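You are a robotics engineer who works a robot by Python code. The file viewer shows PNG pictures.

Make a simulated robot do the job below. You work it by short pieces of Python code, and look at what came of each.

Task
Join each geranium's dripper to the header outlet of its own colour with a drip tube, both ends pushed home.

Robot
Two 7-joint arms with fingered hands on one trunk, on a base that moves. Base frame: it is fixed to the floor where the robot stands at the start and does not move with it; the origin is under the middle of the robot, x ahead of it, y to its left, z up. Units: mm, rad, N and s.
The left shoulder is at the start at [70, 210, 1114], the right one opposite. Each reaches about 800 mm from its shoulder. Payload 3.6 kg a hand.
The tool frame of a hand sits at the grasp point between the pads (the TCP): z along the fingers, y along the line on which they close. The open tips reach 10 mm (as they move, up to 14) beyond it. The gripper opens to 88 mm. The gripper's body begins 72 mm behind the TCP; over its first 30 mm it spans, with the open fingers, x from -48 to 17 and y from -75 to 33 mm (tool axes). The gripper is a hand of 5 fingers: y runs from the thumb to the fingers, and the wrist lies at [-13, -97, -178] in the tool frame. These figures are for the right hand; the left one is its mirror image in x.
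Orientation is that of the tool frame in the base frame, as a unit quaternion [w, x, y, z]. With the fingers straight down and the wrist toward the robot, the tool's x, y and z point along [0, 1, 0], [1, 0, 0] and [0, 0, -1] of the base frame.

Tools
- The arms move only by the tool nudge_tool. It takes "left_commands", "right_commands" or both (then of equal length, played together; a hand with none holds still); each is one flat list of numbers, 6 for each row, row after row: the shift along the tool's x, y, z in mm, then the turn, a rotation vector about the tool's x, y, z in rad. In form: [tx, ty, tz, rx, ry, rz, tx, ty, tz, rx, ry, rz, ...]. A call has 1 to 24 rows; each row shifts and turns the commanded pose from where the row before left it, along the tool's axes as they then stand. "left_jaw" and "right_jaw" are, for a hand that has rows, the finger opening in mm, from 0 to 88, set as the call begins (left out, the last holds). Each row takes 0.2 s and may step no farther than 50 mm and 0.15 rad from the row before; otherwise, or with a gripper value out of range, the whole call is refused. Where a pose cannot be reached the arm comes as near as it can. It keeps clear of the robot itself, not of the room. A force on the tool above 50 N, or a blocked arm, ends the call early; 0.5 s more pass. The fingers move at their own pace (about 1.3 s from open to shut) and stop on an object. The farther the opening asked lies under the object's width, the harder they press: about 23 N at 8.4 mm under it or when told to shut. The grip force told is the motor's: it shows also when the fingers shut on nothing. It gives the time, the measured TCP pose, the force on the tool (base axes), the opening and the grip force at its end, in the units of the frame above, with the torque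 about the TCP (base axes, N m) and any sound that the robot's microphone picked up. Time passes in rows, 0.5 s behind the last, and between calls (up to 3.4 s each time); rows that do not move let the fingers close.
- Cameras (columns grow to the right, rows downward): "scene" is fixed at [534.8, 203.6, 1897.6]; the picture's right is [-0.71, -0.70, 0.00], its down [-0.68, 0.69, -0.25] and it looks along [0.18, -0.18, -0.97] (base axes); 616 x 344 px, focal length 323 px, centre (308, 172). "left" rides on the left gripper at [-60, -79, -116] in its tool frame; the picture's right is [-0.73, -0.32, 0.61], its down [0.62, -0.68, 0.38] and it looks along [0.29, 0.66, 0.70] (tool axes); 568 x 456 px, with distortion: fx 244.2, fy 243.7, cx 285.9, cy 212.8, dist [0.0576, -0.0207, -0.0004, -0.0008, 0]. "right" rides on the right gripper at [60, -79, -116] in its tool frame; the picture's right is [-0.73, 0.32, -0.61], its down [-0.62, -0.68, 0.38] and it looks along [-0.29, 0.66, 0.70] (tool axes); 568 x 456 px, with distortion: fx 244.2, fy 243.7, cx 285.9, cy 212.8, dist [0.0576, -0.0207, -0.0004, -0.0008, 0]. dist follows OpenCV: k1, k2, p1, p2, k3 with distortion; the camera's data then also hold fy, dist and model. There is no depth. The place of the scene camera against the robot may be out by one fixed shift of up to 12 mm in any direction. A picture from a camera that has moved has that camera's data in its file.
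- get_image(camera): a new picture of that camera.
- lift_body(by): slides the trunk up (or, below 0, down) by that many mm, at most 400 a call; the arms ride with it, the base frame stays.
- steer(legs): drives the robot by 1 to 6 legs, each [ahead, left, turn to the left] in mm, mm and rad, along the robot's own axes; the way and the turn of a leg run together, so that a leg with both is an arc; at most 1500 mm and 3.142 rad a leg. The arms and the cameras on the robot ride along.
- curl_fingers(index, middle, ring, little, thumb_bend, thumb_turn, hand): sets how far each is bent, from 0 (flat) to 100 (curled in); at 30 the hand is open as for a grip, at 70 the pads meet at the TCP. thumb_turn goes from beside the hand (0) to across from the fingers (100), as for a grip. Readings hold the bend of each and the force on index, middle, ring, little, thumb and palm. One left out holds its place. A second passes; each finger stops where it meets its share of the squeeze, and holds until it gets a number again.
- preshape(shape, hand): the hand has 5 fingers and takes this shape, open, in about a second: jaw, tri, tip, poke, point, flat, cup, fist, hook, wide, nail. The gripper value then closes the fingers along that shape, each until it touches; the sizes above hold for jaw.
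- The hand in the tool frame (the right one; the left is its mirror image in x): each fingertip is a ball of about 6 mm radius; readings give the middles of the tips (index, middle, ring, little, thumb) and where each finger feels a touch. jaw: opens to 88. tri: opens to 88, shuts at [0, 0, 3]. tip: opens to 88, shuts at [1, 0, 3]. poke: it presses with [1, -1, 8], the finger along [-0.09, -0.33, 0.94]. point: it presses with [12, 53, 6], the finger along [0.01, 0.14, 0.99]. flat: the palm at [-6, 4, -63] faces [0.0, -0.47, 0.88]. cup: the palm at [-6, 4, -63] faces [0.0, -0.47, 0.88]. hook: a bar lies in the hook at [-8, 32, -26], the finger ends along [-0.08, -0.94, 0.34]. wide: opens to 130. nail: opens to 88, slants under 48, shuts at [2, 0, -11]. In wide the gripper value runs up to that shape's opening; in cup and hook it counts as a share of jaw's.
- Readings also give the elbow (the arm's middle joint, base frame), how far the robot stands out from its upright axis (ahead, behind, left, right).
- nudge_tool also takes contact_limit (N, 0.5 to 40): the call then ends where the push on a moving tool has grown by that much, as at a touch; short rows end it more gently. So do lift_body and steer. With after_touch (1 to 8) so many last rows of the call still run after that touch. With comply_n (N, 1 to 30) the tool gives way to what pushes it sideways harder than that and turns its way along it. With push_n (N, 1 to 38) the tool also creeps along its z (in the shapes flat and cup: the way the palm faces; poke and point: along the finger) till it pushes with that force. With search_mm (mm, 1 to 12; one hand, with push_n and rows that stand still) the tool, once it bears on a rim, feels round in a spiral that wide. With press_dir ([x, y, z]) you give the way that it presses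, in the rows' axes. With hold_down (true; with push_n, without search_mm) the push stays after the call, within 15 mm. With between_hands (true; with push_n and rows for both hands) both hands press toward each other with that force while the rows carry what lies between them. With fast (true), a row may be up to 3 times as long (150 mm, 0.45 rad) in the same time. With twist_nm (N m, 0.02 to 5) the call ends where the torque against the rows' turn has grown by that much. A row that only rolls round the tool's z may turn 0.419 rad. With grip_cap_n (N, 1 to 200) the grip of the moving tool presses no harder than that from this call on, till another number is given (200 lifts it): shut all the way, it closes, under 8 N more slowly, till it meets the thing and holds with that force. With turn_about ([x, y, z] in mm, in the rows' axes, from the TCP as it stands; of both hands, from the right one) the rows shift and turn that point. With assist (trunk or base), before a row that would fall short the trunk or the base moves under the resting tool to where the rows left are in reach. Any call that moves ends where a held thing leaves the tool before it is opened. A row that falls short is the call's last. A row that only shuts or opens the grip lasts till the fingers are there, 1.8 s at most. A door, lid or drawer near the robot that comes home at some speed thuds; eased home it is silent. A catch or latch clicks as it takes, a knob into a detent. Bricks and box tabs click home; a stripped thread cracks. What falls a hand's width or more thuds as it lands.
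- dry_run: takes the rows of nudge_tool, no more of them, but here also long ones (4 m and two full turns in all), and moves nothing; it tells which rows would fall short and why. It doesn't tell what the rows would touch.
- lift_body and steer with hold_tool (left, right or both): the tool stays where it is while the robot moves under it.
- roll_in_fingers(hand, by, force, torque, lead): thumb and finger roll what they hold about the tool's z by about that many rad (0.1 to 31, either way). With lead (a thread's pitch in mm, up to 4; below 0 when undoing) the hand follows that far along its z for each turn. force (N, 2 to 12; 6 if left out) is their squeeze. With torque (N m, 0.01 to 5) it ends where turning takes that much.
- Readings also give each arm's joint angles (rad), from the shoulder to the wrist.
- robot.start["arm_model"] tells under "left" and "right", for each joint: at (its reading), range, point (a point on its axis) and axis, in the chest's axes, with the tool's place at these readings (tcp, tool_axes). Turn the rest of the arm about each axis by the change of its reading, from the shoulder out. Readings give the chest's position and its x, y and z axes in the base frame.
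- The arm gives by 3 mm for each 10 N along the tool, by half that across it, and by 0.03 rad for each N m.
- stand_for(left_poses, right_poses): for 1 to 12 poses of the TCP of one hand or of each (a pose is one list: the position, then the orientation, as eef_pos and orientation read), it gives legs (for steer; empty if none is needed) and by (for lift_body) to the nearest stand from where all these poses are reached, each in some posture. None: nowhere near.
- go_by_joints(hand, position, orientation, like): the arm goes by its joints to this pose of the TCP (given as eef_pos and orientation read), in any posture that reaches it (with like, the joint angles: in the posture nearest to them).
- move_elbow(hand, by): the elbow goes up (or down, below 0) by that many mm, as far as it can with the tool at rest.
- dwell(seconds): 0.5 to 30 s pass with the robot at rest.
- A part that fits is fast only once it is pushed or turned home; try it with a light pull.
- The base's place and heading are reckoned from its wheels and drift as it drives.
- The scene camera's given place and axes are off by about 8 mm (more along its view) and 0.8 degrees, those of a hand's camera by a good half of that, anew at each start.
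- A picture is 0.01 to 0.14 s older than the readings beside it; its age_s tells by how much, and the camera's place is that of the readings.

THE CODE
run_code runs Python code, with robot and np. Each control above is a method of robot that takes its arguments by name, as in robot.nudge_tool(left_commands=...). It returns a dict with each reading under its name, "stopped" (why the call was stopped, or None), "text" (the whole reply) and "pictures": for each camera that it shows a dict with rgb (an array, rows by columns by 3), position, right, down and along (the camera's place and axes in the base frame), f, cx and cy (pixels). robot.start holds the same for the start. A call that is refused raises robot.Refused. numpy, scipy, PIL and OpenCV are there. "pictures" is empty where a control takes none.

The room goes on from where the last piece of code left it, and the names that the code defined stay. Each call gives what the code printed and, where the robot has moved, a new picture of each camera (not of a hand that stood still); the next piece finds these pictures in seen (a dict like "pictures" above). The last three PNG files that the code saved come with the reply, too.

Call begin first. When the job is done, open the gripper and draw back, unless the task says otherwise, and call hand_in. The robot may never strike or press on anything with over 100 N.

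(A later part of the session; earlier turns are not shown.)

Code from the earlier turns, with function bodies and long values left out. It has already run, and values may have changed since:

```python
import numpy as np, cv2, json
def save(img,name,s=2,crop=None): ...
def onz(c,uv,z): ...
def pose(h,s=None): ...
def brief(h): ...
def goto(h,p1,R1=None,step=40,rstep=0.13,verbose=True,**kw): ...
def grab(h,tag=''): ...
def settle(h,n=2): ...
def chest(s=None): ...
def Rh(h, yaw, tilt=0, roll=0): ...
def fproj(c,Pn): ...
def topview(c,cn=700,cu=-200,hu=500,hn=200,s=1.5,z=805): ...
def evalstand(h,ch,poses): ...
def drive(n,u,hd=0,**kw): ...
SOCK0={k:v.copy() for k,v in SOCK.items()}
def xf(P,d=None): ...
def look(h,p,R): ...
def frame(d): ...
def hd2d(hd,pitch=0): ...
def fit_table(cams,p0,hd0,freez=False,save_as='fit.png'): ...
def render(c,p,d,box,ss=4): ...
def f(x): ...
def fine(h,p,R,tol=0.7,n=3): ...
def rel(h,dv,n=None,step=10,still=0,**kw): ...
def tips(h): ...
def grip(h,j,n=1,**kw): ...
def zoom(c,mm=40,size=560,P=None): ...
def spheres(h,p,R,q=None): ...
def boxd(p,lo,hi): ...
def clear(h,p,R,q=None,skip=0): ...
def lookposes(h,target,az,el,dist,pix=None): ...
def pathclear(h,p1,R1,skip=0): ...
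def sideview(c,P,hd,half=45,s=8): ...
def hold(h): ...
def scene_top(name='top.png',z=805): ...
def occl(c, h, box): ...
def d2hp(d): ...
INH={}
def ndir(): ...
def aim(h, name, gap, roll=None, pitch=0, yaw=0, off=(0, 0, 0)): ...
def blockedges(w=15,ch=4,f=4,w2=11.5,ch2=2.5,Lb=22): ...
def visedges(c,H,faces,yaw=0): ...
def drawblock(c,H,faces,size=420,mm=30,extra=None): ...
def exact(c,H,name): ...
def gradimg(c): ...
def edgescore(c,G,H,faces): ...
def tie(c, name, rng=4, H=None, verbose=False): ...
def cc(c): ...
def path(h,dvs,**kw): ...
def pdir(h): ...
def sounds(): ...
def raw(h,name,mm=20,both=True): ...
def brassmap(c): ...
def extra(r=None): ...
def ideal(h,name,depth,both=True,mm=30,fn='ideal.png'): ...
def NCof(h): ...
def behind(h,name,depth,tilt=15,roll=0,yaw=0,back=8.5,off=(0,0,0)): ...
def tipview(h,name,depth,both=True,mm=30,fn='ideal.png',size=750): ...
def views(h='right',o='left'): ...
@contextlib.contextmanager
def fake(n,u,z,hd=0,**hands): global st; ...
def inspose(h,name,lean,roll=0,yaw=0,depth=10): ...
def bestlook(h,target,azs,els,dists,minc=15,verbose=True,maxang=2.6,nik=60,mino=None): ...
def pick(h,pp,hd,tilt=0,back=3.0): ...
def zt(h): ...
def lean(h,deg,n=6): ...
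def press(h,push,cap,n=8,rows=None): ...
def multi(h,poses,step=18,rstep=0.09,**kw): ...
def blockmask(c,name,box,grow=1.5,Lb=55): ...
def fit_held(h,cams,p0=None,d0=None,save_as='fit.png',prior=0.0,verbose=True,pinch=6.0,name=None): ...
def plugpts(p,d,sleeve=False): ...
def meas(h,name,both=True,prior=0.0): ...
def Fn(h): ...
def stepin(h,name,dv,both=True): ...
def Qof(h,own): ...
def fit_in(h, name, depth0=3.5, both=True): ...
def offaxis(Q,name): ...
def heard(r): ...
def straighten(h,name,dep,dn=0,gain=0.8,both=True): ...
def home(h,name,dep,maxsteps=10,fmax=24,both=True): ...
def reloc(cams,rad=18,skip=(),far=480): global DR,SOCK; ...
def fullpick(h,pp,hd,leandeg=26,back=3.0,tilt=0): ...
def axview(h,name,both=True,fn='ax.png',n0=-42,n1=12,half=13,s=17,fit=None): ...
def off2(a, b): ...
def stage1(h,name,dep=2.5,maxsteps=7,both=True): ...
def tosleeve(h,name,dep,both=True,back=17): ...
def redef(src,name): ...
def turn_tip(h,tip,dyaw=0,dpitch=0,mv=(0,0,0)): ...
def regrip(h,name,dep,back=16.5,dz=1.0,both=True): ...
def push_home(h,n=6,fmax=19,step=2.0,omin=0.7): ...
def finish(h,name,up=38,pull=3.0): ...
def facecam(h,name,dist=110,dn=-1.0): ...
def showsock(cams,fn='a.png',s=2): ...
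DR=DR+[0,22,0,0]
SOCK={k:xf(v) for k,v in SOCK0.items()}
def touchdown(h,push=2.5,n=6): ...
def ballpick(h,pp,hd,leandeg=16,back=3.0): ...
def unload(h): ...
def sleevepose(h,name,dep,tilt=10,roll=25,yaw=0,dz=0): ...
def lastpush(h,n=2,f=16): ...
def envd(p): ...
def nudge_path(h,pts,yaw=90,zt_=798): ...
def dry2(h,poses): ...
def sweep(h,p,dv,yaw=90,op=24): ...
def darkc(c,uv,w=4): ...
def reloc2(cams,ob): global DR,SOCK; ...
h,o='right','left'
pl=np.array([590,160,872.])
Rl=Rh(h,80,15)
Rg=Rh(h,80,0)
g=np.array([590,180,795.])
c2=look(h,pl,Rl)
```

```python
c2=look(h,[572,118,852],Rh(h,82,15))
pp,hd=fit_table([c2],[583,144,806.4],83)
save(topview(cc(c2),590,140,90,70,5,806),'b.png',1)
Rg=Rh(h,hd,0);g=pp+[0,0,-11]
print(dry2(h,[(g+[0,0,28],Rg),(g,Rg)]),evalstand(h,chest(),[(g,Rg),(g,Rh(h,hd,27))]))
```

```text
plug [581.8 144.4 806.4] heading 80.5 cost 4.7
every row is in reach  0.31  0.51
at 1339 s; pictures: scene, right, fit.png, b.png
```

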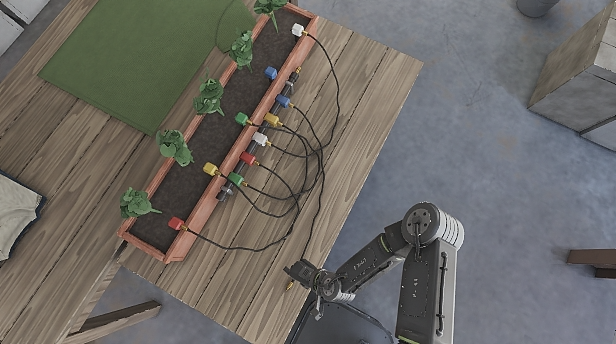

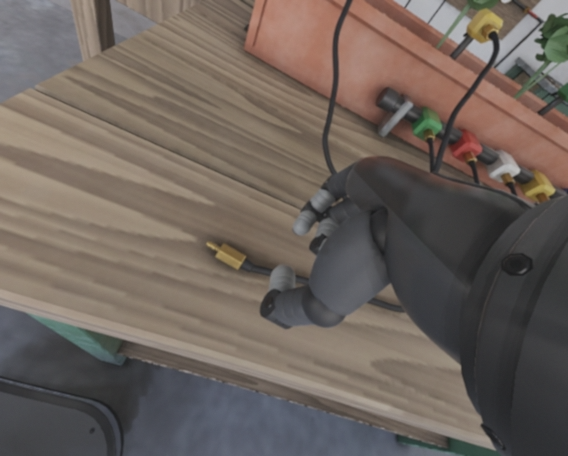

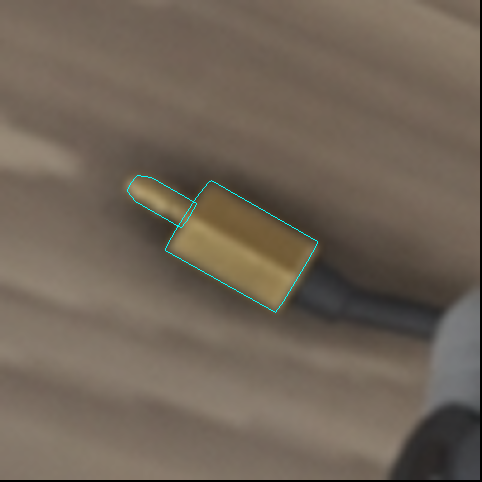

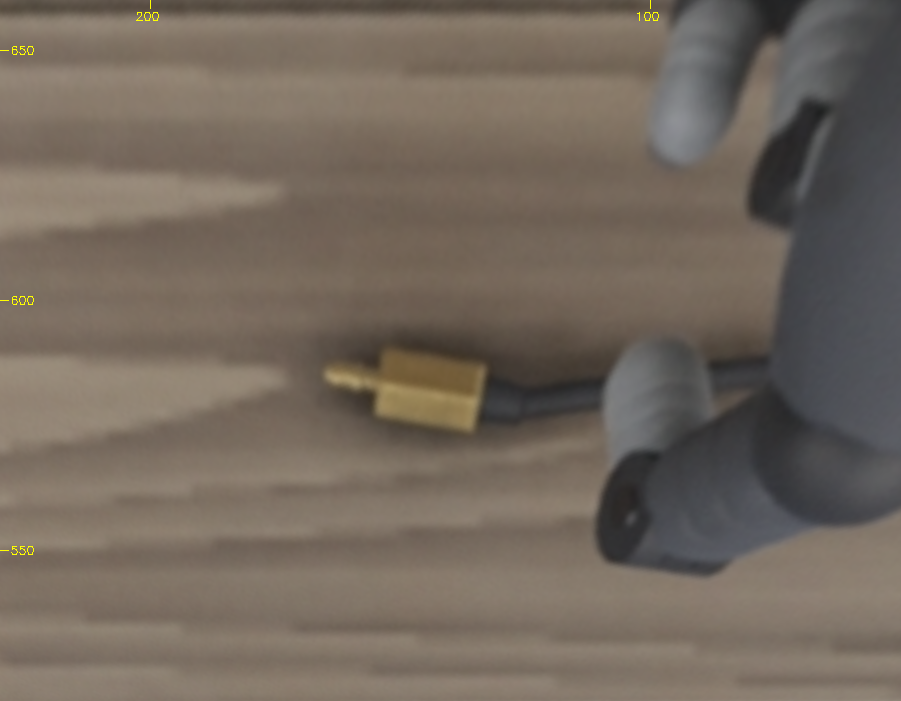

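```python
ok=ballpick(h,pp,hd,27);print(ok,INH.get(h))
```

```text
right t=1340 pos [572.8 116.5 853.6] F [-0.1 -0.7 -0.5] open 24.0 grip 0.2 stop None
   tips [1.8, 16.8, -10.8] [1.0, -18.8, -11.5] ff [0.0, 0.0, 0.0, 0.1, 0.0, 0.1]
right t=1345 pos [580.8 137.  795.2] F [-0.4  0.3  0.6] open 24.0 grip 0.1 stop None
[[599.2 135.6 806.3]
 [562.4 141.2 806.5]] [581.8 144.4 806.4]
   tips [1.8, 18.4, -11.0] [1.0, -18.8, -11.5] ff [0.6, 0.0, 0.0, 0.0, 0.1, 0.1] ['right_touch: [[5.4, 15.2, -4.2], -, -, -, -]']
right t=1349 pos [581.7 137.9 795. ] F [ 0.8 -0.1  2.7] open 9.4 grip 4.8 stop None
   tips [2.6, 9.0, -10.6] [1.6, -13.2, -11.3] ff [4.8, 0.0, 0.1, 0.1, 4.6, 0.0] ['right_touch: [[4.3, 6.6, -10.9], -, -, -, [1.7, -8.5, -8.9]]']
right t=1350 pos [581.9 137.8 794.7] F [ 0.4 -0.8  7.6] open 9.6 grip 4.9 stop None
   tips [2.6, 9.0, -10.6] [1.6, -13.2, -11.3] ff [7.2, 0.0, 0.0, 0.0, 7.3, 0.0] ['right_touch: [[4.4, 6.9, -9.2], -, -, -, [1.3, -8.7, -7.0]]']
right t=1351 pos [582.  137.7 794.8] F [ 0.  -0.6  4.8] open 8.0 grip 12.3 stop None
   tips [2.6, 9.0, -10.6] [3.2, -12.7, -11.4] ff [12.7, 0.0, 0.0, 0.1, 12.6, 0.1] ['right_touch: [[3.4, 6.4, -10.8], -, -, -, [1.6, -8.0, -9.6]]']
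right t=1353 pos [581.6 137.7 795.2] F [-0.6 -0.9  2.5] open 7.9 grip 5.2 stop None
   tips [2.6, 9.0, -10.6] [2.7, -13.5, -12.0] ff [7.2, 0.0, 0.0, 0.0, 4.5, 0.0] ['right_touch: [[4.0, 6.2, -8.6], -, -, -, [3.3, -8.0, -10.2]]']
right t=1354 pos [582.8 136.8 795.9] F [ 0.2  0.4 -0.8] open 7.6 grip 5.2 stop None
   tips [3.3, 7.7, -10.0] [2.7, -13.5, -12.0] ff [3.9, 0.1, 0.0, 0.0, 3.9, 0.0] ['right_touch: [[2.9, 3.6, -11.0], -, -, -, [3.1, -8.1, -11.0]]']
right t=1355 pos [582.7 136.7 795.9] F [-0.5 -0.3  0.8] open 7.5 grip 4.1 stop None
   tips [3.3, 7.7, -10.0] [2.0, -13.2, -11.3] ff [3.7, 0.1, 0.0, 0.1, 3.7, 0.0]
right t=1356 pos [582.6 142.8 796. ] F [ 0.3 -0.3  0.2] open 7.5 grip 4.2 stop None
   tips [3.3, 7.7, -10.0] [2.2, -12.1, -12.0] ff [3.8, 0.0, 0.0, 0.0, 3.9, 0.1] ['right_touch: [[3.6, 3.9, -11.0], -, -, -, [1.8, -8.1, -10.6]]']
right t=1358 pos [582.5 142.7 795.9] F [-0.4 -0.4  0. ] open 7.0 grip 10.4 stop None
   tips [3.8, 7.4, -10.6] [2.2, -12.1, -12.0] ff [8.1, 0.0, 0.0, 0.1, 8.3, 0.0]
right t=1358 pos [582.7 142.8 795.9] F [0.5 1.3 0.1] open 5.2 grip 22.8 stop None
   tips [3.2, 7.1, -11.5] [0.9, -11.4, -12.6] ff [20.8, 0.0, 0.1, 0.0, 20.7, 0.0]
   tips [3.2, 7.1, -11.5] [0.9, -11.4, -12.6] ff [20.8, 0.0, 0.1, 0.0, 20.7, 0.0] ['right_touch: [[2.6, 4.1, -10.8], -, -, -, [1.8, -8.1, -11.8]]']
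right t=1359 pos [583.3 141.7 804. ] F [ 0.5  0.5 -0.4] open 4.8 grip 23.1 stop None
held t=1359 [582.  143.7 816. ] heading 74.8 pitch 12.9 | lean 14.1 side 5.5 pinch at -2.9 off [ 0.1  0.  -0.2] cost 20
True (array([ 7. , -1.5, -9.9]), array([1. , 0.1, 0.2]))
at 1359 s; pictures: scene, right, a.png, fit.png
```

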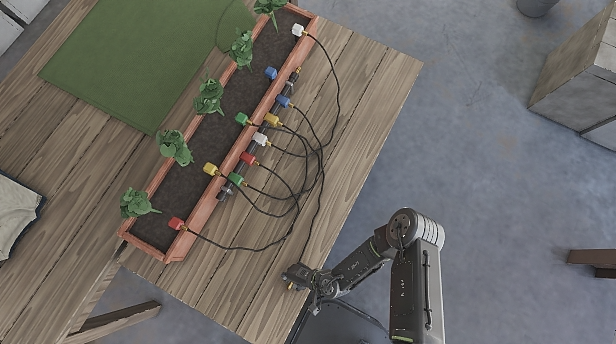

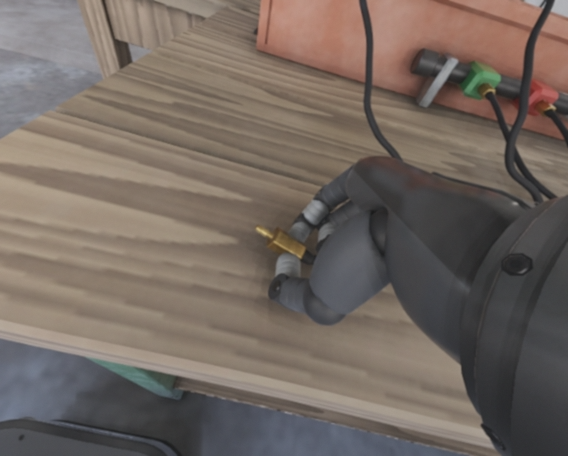

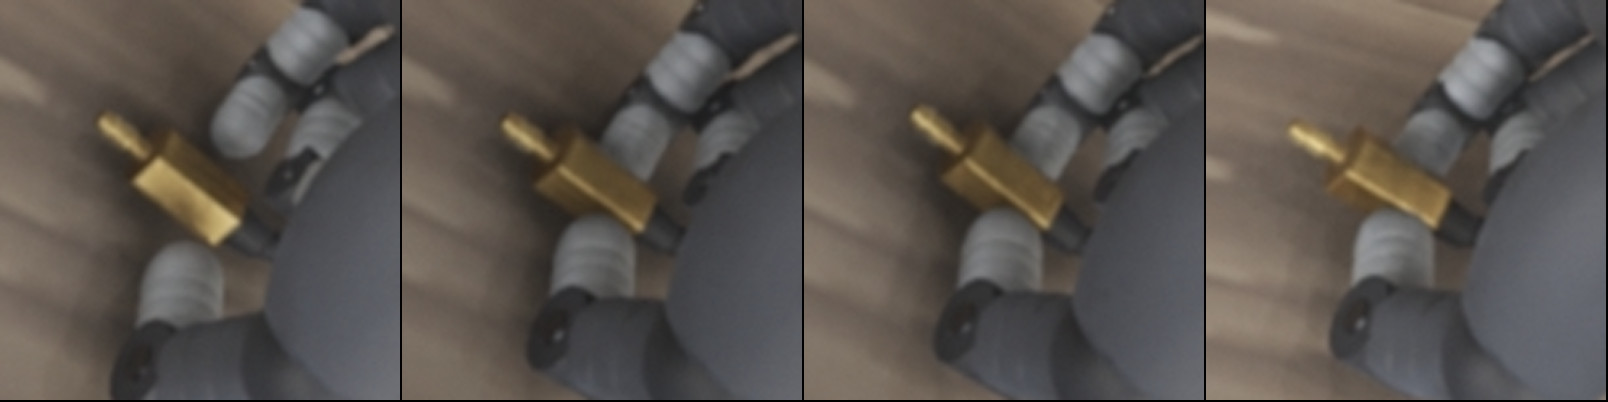

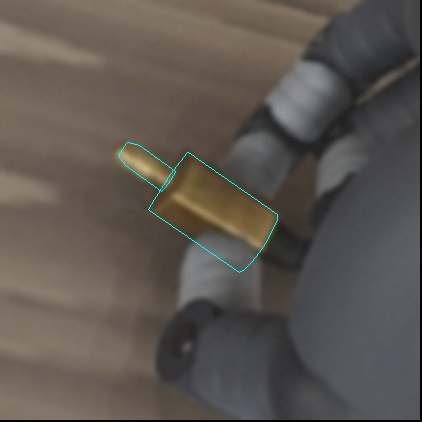

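```python
name='dblue'
pa,Ra=aim(h,name,14,roll=15,pitch=3)
p1=np.array([610,120,890.]);R1=Rh(h,60,18,5)
p2=np.array([715,50,960.])
print(dry2(h,[(p1,R1),(p2,Ra)]),clear(h,p2,Ra))
multi(h,[(p1,R1),(p2,Ra)],step=14,rstep=0.07);settle(h,3);hold(h)
fit_held(h,[grab(h)])
```

```text
every row is in reach (np.float64(62.960776532699924), np.float64(396.91087698265267))
right t=1364 pos [715.9  51.6 959.8] F [-1.   0.5 -1.1] open 5.1 grip 22.4 stop None
   tips [3.2, 7.1, -11.5] [2.2, -12.1, -12.6] ff [20.4, 0.1, 0.1, 0.1, 20.3, 0.0] ['right_touch: [[2.7, 4.3, -11.0], -, -, -, [1.8, -8.0, -11.5]]']
held t=1365 [719.8  48.5 972.2] heading 1.5 pitch 10.7 | lean 6.8 side 1.9 pinch at -3.5 off [ 0.1  0.1 -0.3] cost 30
at 1365 s; pictures: scene, right, fit.png
```

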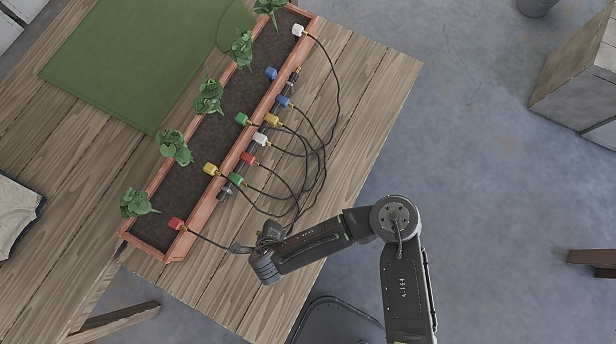

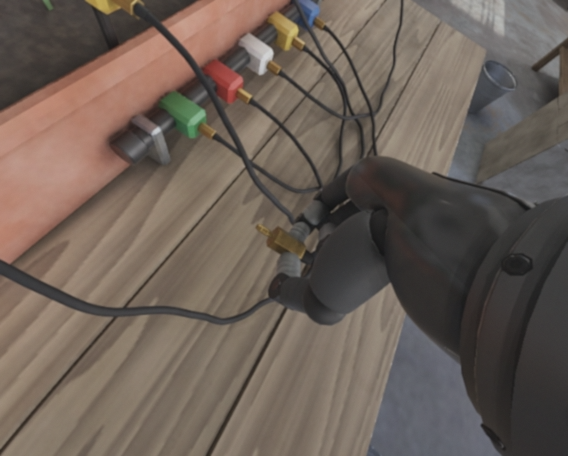

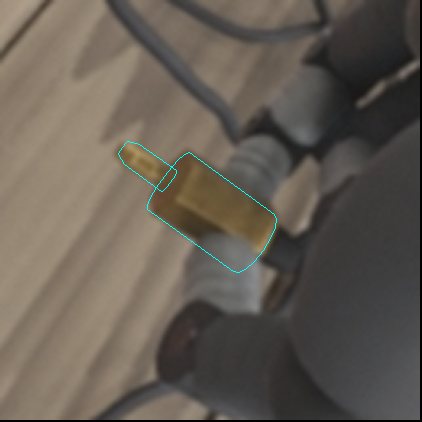

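```python
drive(240,150,0);brief(h);hold(h)
scene_top()
```

```text
robot [244.535, 146.685, -0.004] None
right t=1367 pos [ 724.9 -180.4  960.6] F [1.  0.3 0. ] open 5.2 grip 23.3 stop None
   tips [3.2, 7.1, -11.5] [3.0, -11.4, -11.4] ff [21.0, 0.0, 0.0, 0.0, 20.9, 0.0] ['right_touch: [[2.4, 4.3, -11.8], -, -, -, [3.5, -7.3, -12.2]]']
at 1367 s; pictures: scene, right, left, top.png
```

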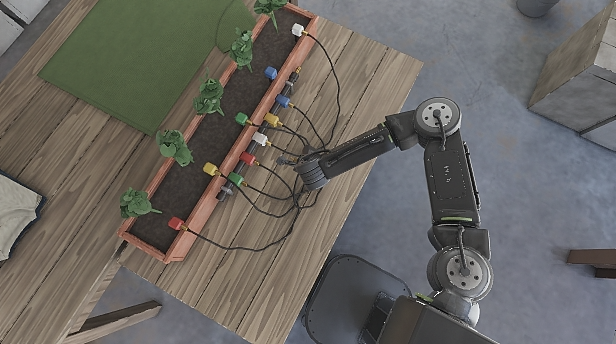

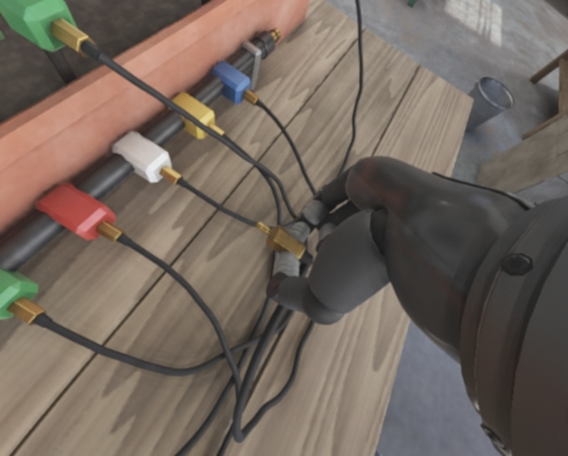

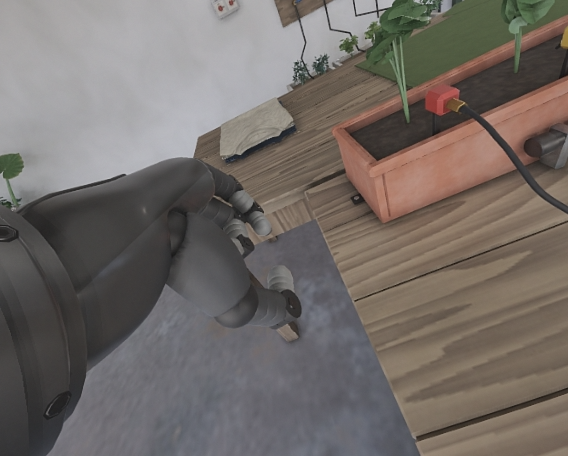

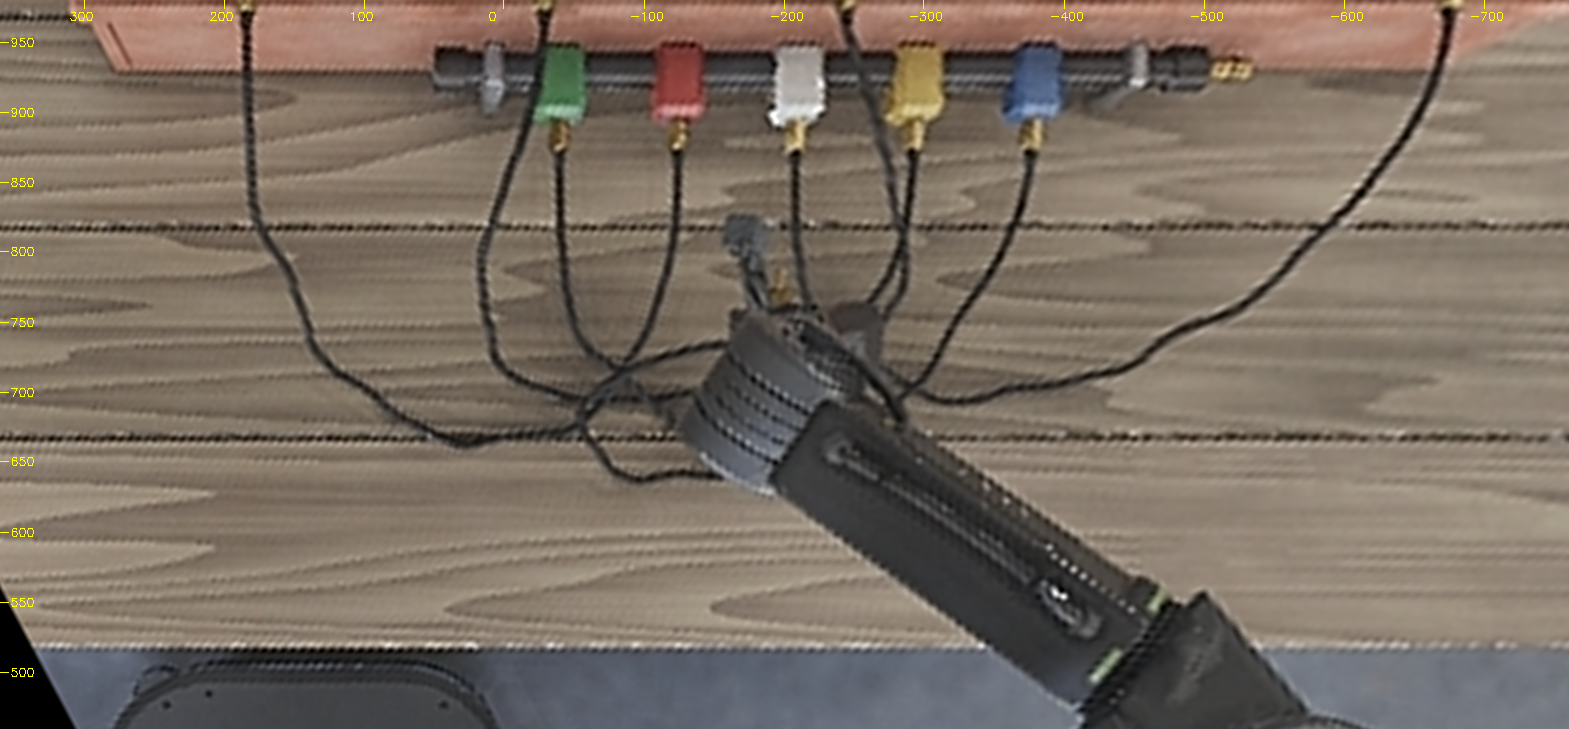

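```python
drive(242,-85,0);brief(h);hold(h)
c1=grab(h)
fit_held(h,[c1])
showsock([c1])
```

```text
robot [239.363, -80.607, -0.001] None
right t=1370 pos [ 723.2 -410.1  960.5] F [-0.6  0.4 -0.3] open 5.2 grip 22.9 stop None
   tips [3.2, 7.1, -11.5] [3.0, -11.4, -11.4] ff [20.9, 0.0, 0.0, 0.1, 20.8, 0.0] ['right_touch: [[2.1, 4.4, -10.2], -, -, -, [2.6, -8.0, -11.7]]']
held t=1370 [ 727.5 -410.7  972.6] heading -1.5 pitch 11.2 | lean 5.5 side 4.5 pinch at -3.9 off [ 0.   0.3 -0.1] cost 23
at 1370 s; pictures: scene, right, left, fit.png, a.png
```

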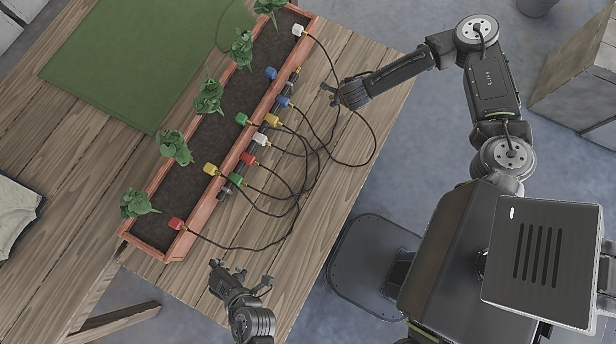

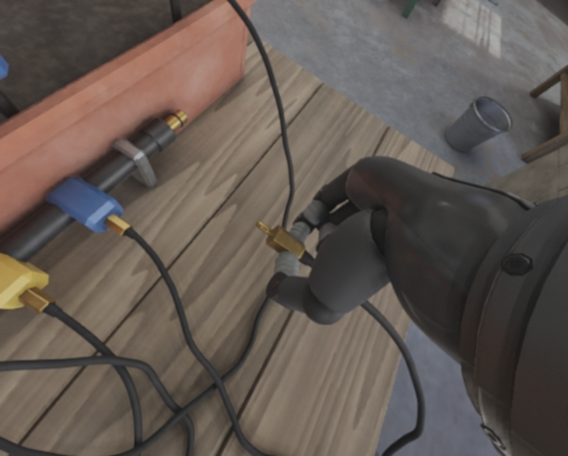

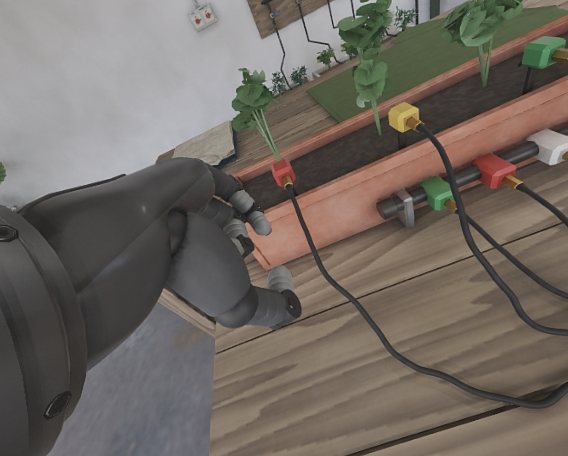

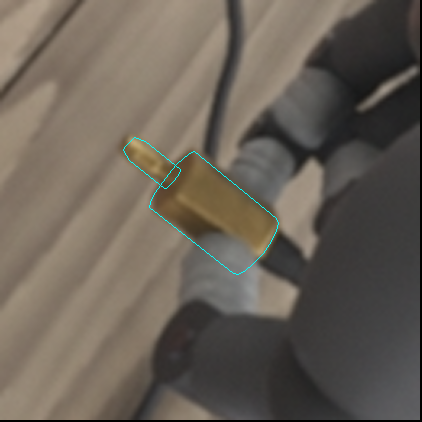

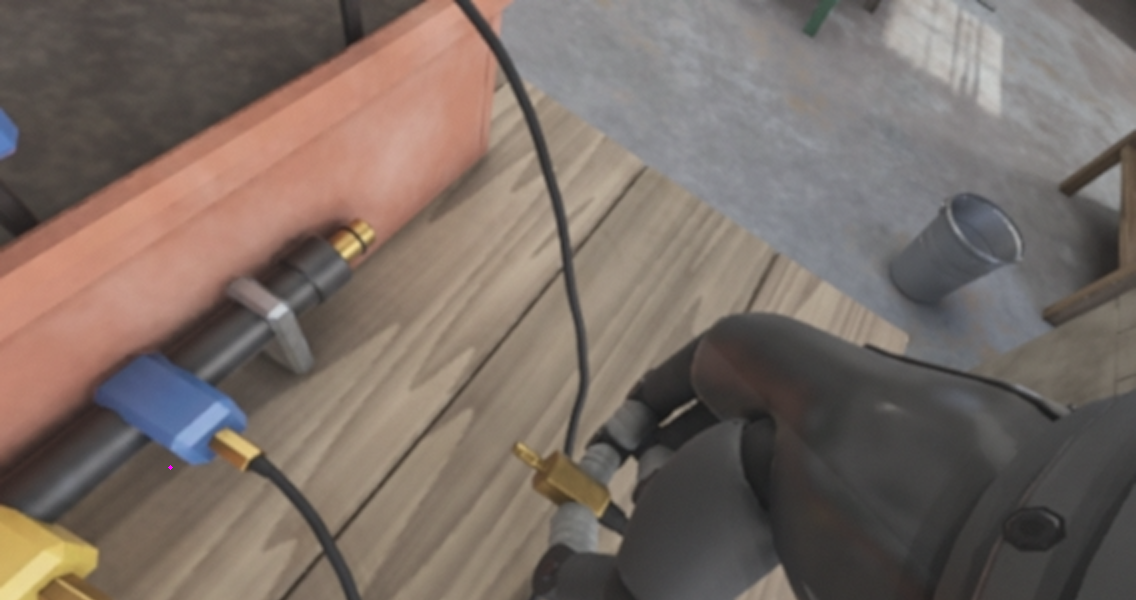

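```python
P=onz(cc(c1),(108.5,218.5),849.3);print(P,SOCK['hblue'],P-SOCK['hblue'])
P2=onz(cc(c1),(24,296),849.3);print(P2,SOCK['hyellow'],P2-SOCK['hyellow'])
DR[:2]+=(P-SOCK['hblue'])[:2];SOCK={k:xf(v) for k,v in SOCK0.items()};print(DR,SOCK[name])
pa,Ra=aim(h,name,14,roll=15,pitch=5)
print(pa,dry2(h,[(pa-[90,0,0],Ra),(pa,Ra),(pa+[30,0,0],Ra)]))
multi(h,[(pa-[95,0,0],Ra)],step=12,rstep=0.06);settle(h,3)
c1=grab(h);showsock([c1])
```

```text
[ 876.3 -380.1  849.3] [ 880.8 -358.6  849.4] [ -4.5 -21.5  -0.1]
[ 875.6 -298.2  849.3] [ 880.8 -278.5  849.3] [ -5.2 -19.7  -0. ]
[-1.  -5.4  0.1  0. ] [ 926.2 -400.1  969.7]
[ 886.6 -399.8  956.4] every row is in reach
right t=1372 pos [ 791.8 -399.8  957.1] F [-0.6  0.1 -1. ] open 5.2 grip 23.3 stop None
at 1373 s; pictures: scene, right, a.png
```

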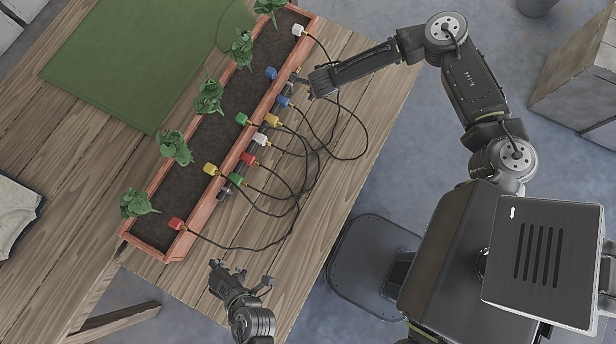

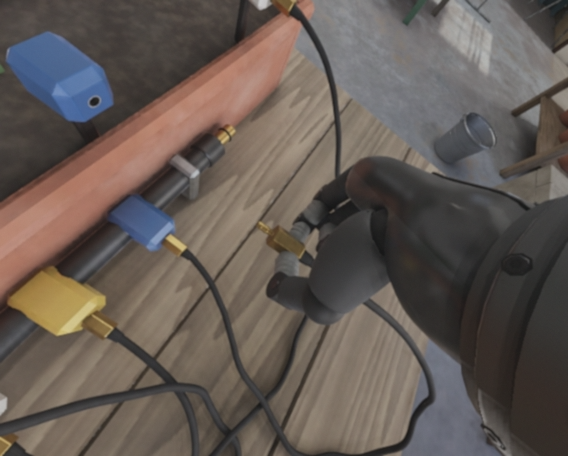

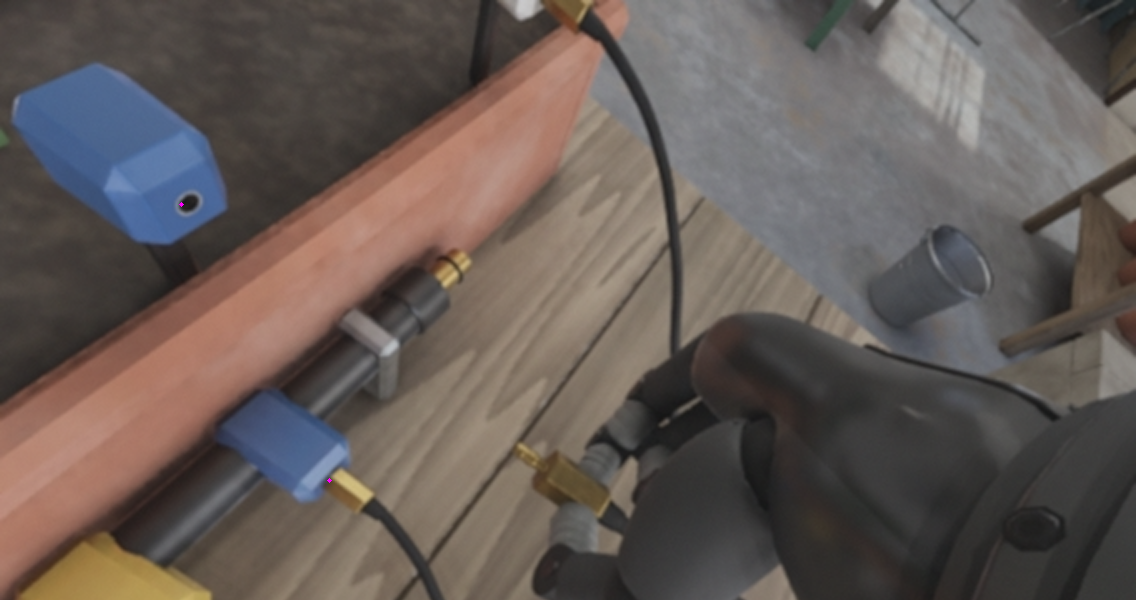

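```python
multi(h,[(pa-[55,0,0],Ra)],step=10,rstep=0.06);settle(h,3)
c2=grab(h)
ob=[(0,name,darkc(c1,np.array([94.,101.])))]
reloc2([c1],ob)
uv=darkc(c2,fproj(cc(c2),SOCK[name])[0]);print(uv,fproj(cc(c2),SOCK[name])[0])
ob.append((1,name,uv));reloc2([c1,c2],ob)
showsock([c2]);fit_held(h,[c2])
pa,Ra=aim(h,name,14,roll=15,pitch=5);print(pa)
for a,r in spheres(h,pa+[22,0,0],Ra): print(a,r,round(envd(a)-r,1))
```

```text
right t=1374 pos [ 830.5 -399.6  957.2] F [-0.4 -1.4 -0.2] open 5.2 grip 23.4 stop None
reloc [-1.7 -7.   0. ] yaw deg 0.01 [0.0]
[154.7 146. ] [158.5 147.1]
reloc [-0.7 -6.7 -0.2] yaw deg 0.01 [0.05, 0.06]
held t=1374 [ 836.7 -401.1  967.7] heading 1.7 pitch 4.5 | lean 6.2 side 3.0 pinch at -3.6 off [ 0.   0.2 -0.2] cost 25
[ 886.4 -399.7  957.3]
[ 907.4 -401.   962. ] 22 -4.1
[ 885.9 -421.4  994.3] 40 1.2
[ 894.2 -375.1  998.2] 25 11.4
[ 873.6 -387.4 1059.3] 50 41.5
[ 854.5 -352.8 1147.4] 60 71.0
[ 940.7 -345.9 1110.6] 35 8.6
[ 899.5 -348.7 1117.4] 30 54.8
at 1374 s; pictures: scene, right, a.png, fit.png
```

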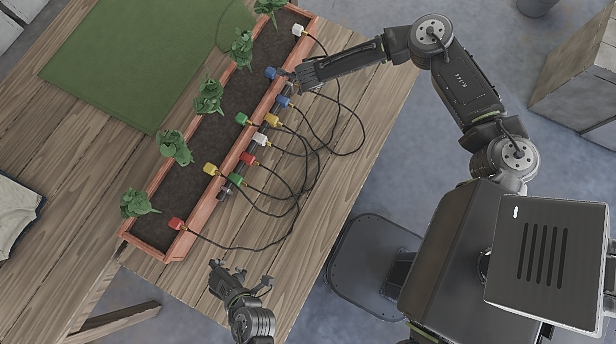

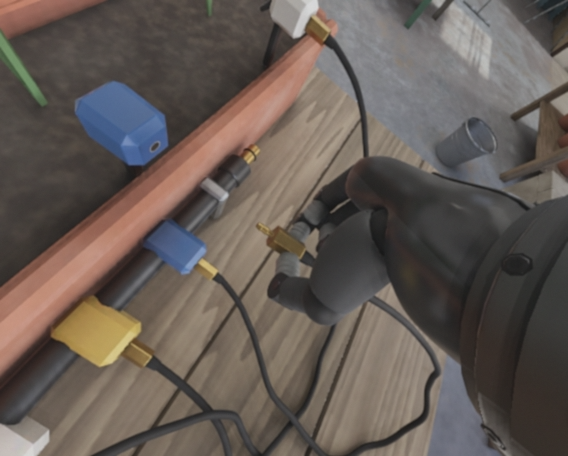

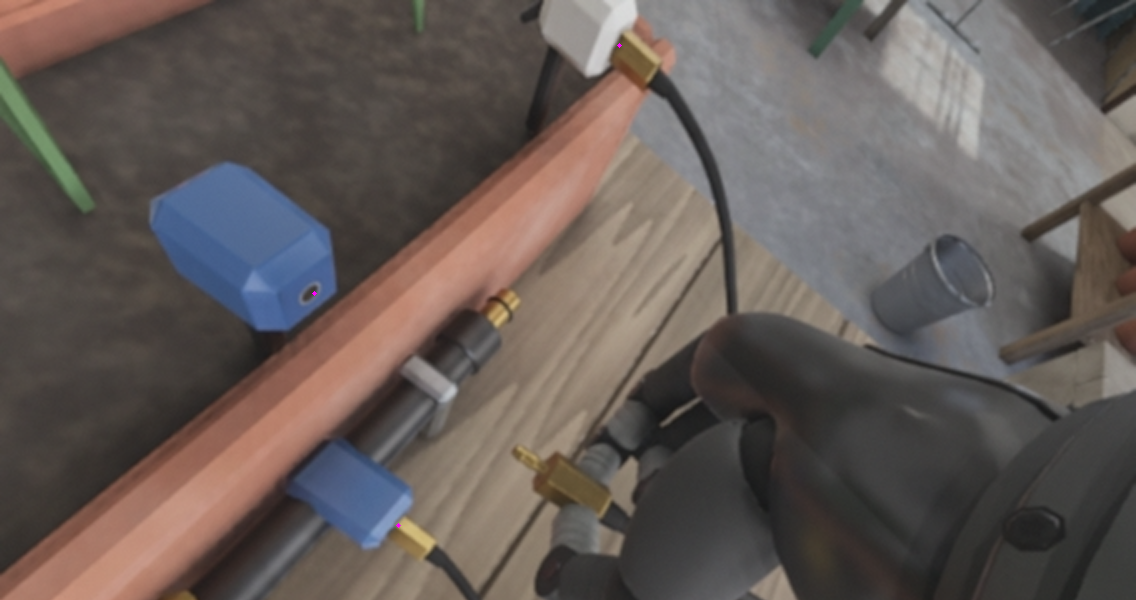

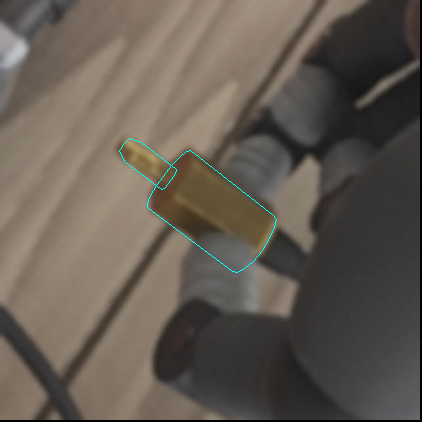

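```python
multi(h,[(pa-[20,0,0],Ra),(pa,Ra)],step=10,rstep=0.05);settle(h,3)
fit_held(h,[tie(grab(h),name,verbose=True)])
BRK=bestlook(o,SOCK[name]-[12,0,0],[100,106,112,118],[12,16,20,25],[210,240,270,300],minc=20,mino=30)
print(pose(o)[0])
if BRK is not None:
    S1=BRK[0]+[-40,110,50]
    print(pathclear(o,S1,BRK[1]), dry2(o,[(S1,BRK[1]),BRK]))
```

```text
right t=1376 pos [ 886.5 -402.1  953.9] F [ 0.3 -0.1  0.1] open 4.9 grip 22.8 stop None
tie right [0.7 0.4] mm [0.5 0.1 0. ]
held t=1377 [ 891.5 -402.6  965.9] heading -0.4 pitch 2.1 | lean 8.7 side 4.2 pinch at -3.2 off [-0.   0.5  0.6] cost 89
   cands 288 59
   0.28 [ 912.2 -231.5 1057.4] [1.23, 0.1, -1.51, 0.99, -0.09, 0.05, 1.12] [41. 66.] (118, 20, 300, (430, 190))
   0.27 [ 909.2 -227.  1047.8] [1.1, 0.11, -1.34, 0.99, -0.16, 0.1, 1.0] [43. 74.] (118, 16, 300, (430, 190))
[ 736.   155.5 1037.6]
[ 82.3 158.6  -0. ] every row is in reach
at 1377 s; pictures: scene, right, fit.png
```

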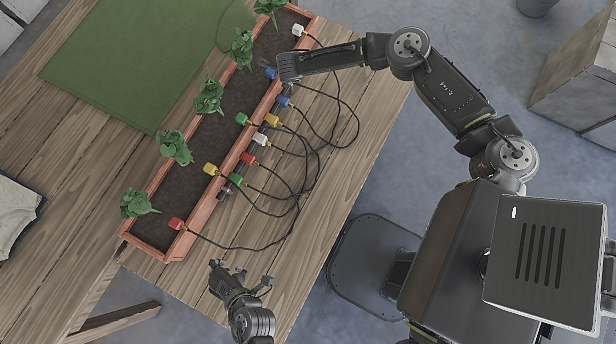

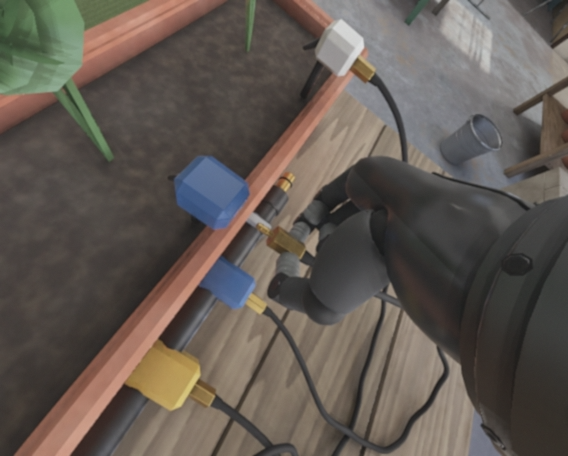

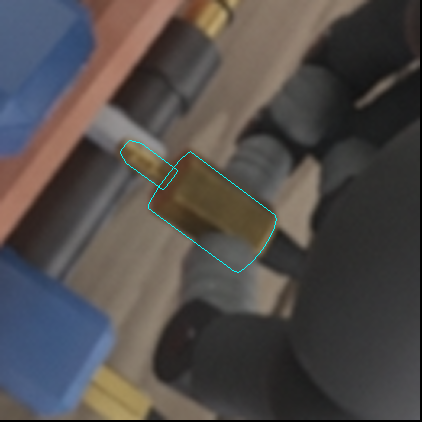

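```python
B0=BRK
B1=bestlook(o,SOCK[name]-[12,0,0],[104,108,112],[14,17,20],[240,255,270],minc=20,mino=35)
if B1 is not None:
    S1=B1[0]+[-40,110,50]
    print(pathclear(o,S1,B1[1]), dry2(o,[(S1,B1[1]),B1]))
    for a,r in spheres(o,*B1): print(a,r,round(envd(a)-r,1))
```

```text
cands 25 25
   0.13 [ 777.7 -312.9 1050.5] [0.77, -0.04, -1.0, 1.07, 1.96, -0.61, 1.72] [48. 38.] (112, 20, 270, (370, 90))
   0.12 [ 802.7 -295.8 1028.9] [1.05, 0.02, -1.27, 1.0, 1.94, -0.73, 2.43] [39. 42.] (104, 20, 270, (430, 190))
[ 91.9 107.2  -0. ] every row is in reach
[ 777.3 -308.6 1048. ] 22 99.5
[ 759.8 -281.  1018.8] 40 48.5
[ 766.6 -266.  1063. ] 25 93.2
[ 752.6 -208.6 1034.3] 50 48.2
[ 740.8 -113.2 1044.3] 60 61.1
[ 822.6 -154.1 1065.6] 35 74.3
[ 782.5 -144.9 1058.6] 30 89.7
at 1377 s; pictures: scene
```

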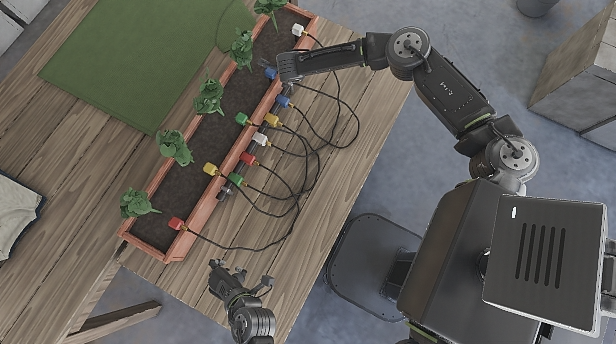

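```python
BRK=B1;S1=BRK[0]+[-30,140,30]
print(pathclear(o,S1,BRK[1]))
goto(o,S1,BRK[1]);print(pathclear(o,*BRK))
goto(o,BRK[0],BRK[1],step=20,contact_limit=8);settle(o,3)
fit_held(h,[tie(grab(h),name,verbose=True),tie(grab(o),name,verbose=True)])
axview(h,name,n0=-50,n1=10,s=15)
```

```text
[ 75.6 133.6  -0. ]
left t=1381 pos [ 747.4 -175.7 1080.3] F [-0.9  0.2  0. ] open 26.9 grip 0.0 stop None
   err [-0.3 -2.8 -0.2] rot 0.004
[47.6 37.6 -0. ]
left t=1388 pos [ 777.9 -310.6 1051.6] F [ 0.4  0.2 -0.8] open 26.9 grip 0.0 stop None
   err [0.2 2.3 1.1] rot 0.003
tie right [-2.3 -0.5] mm [-1.2 -0.5  0.1]
tie left [1.4 1.4] mm [-0.3  0.6 -1.8]
held t=1389 [ 891.9 -403.   967.7] heading 2.2 pitch 9.4 | lean 2.3 side -0.2 pinch at -4.0 off [ 0.3 -0.4 -1.7] cost 244
at 1389 s; pictures: scene, left, fit.png, ax.png
```

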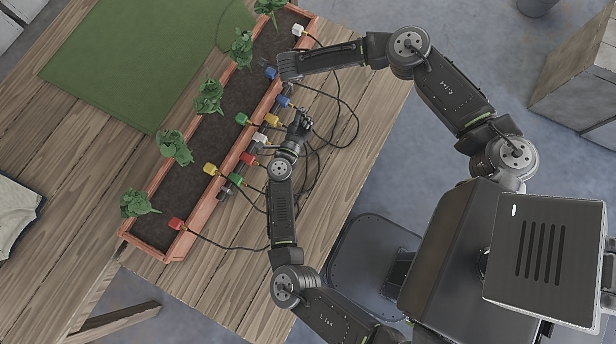

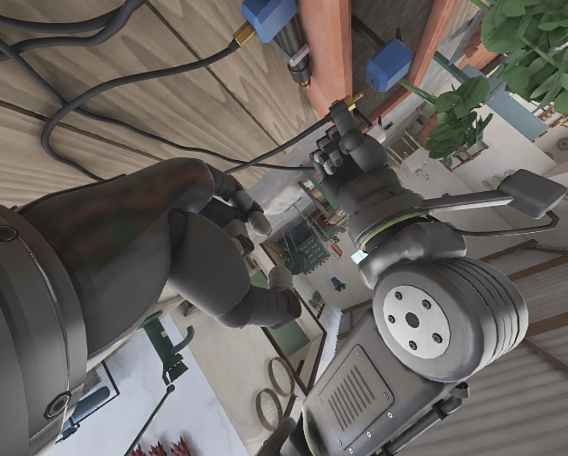

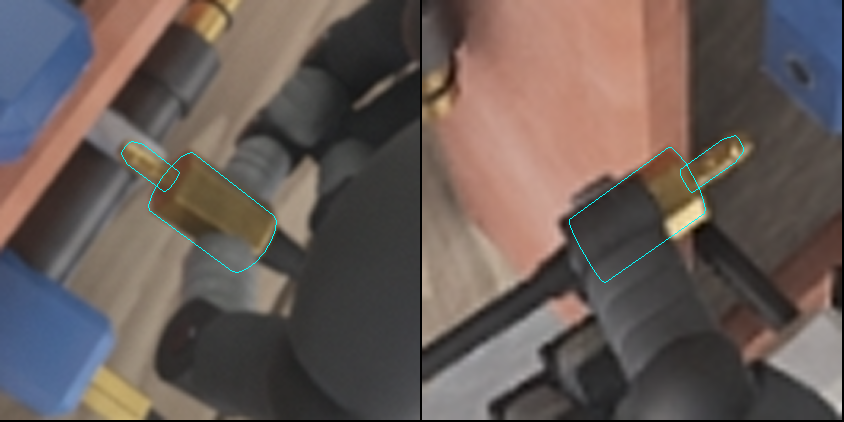

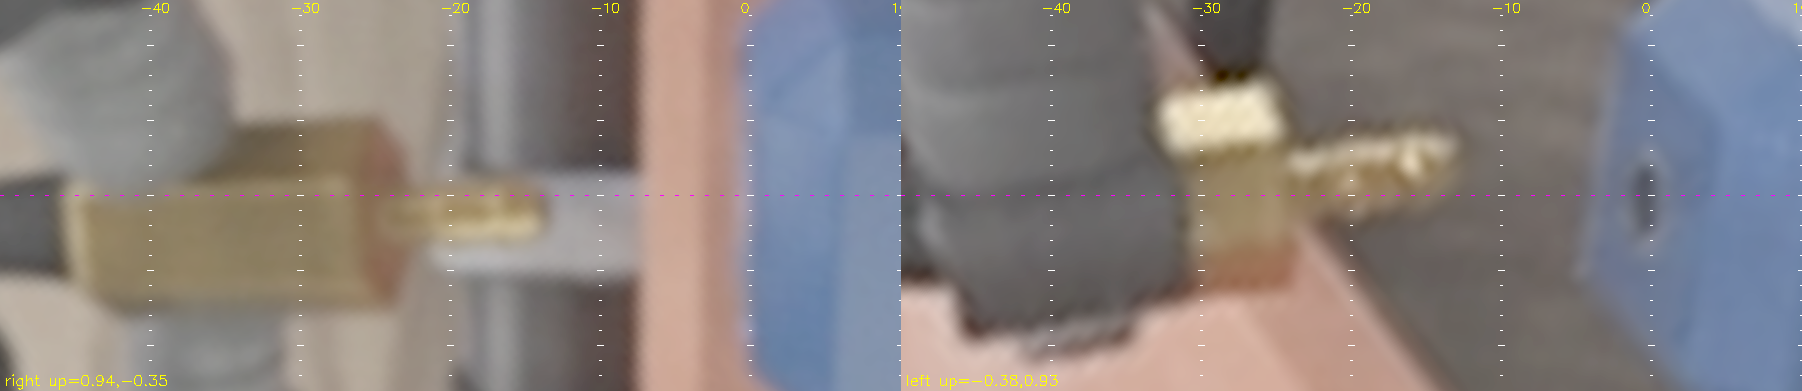

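```python
of=off2(-1.1,2.2);print(of,off2(0.027,0.14))
tip=SOCK[name]+[-13.3,of[0],of[1]]
turn_tip(h,tip,-4,-6.5,[8,-of[0],-of[1]])
axview(h,name,n0=-50,n1=10,s=15);hold(h)
save(grab(o)['rgb'],'a.png',2)
```

```text
[-0.3  2.2] [0.1 0.2]
right t=1390 pos [ 893.2 -397.6  955.5] F [-1.1  0.3 -0.1] open 4.9 grip 22.5 stop None
   err [ 1.   1.4 -0.5] rot 0.006
   tips [3.2, 7.1, -11.5] [2.1, -10.9, -12.9] ff [21.1, 0.1, 0.0, 0.1, 21.0, 0.1] ['right_touch: [[3.2, 4.4, -11.2], -, -, -, [1.8, -8.0, -12.6]]']
at 1392 s; pictures: scene, right, ax.png, a.png
```

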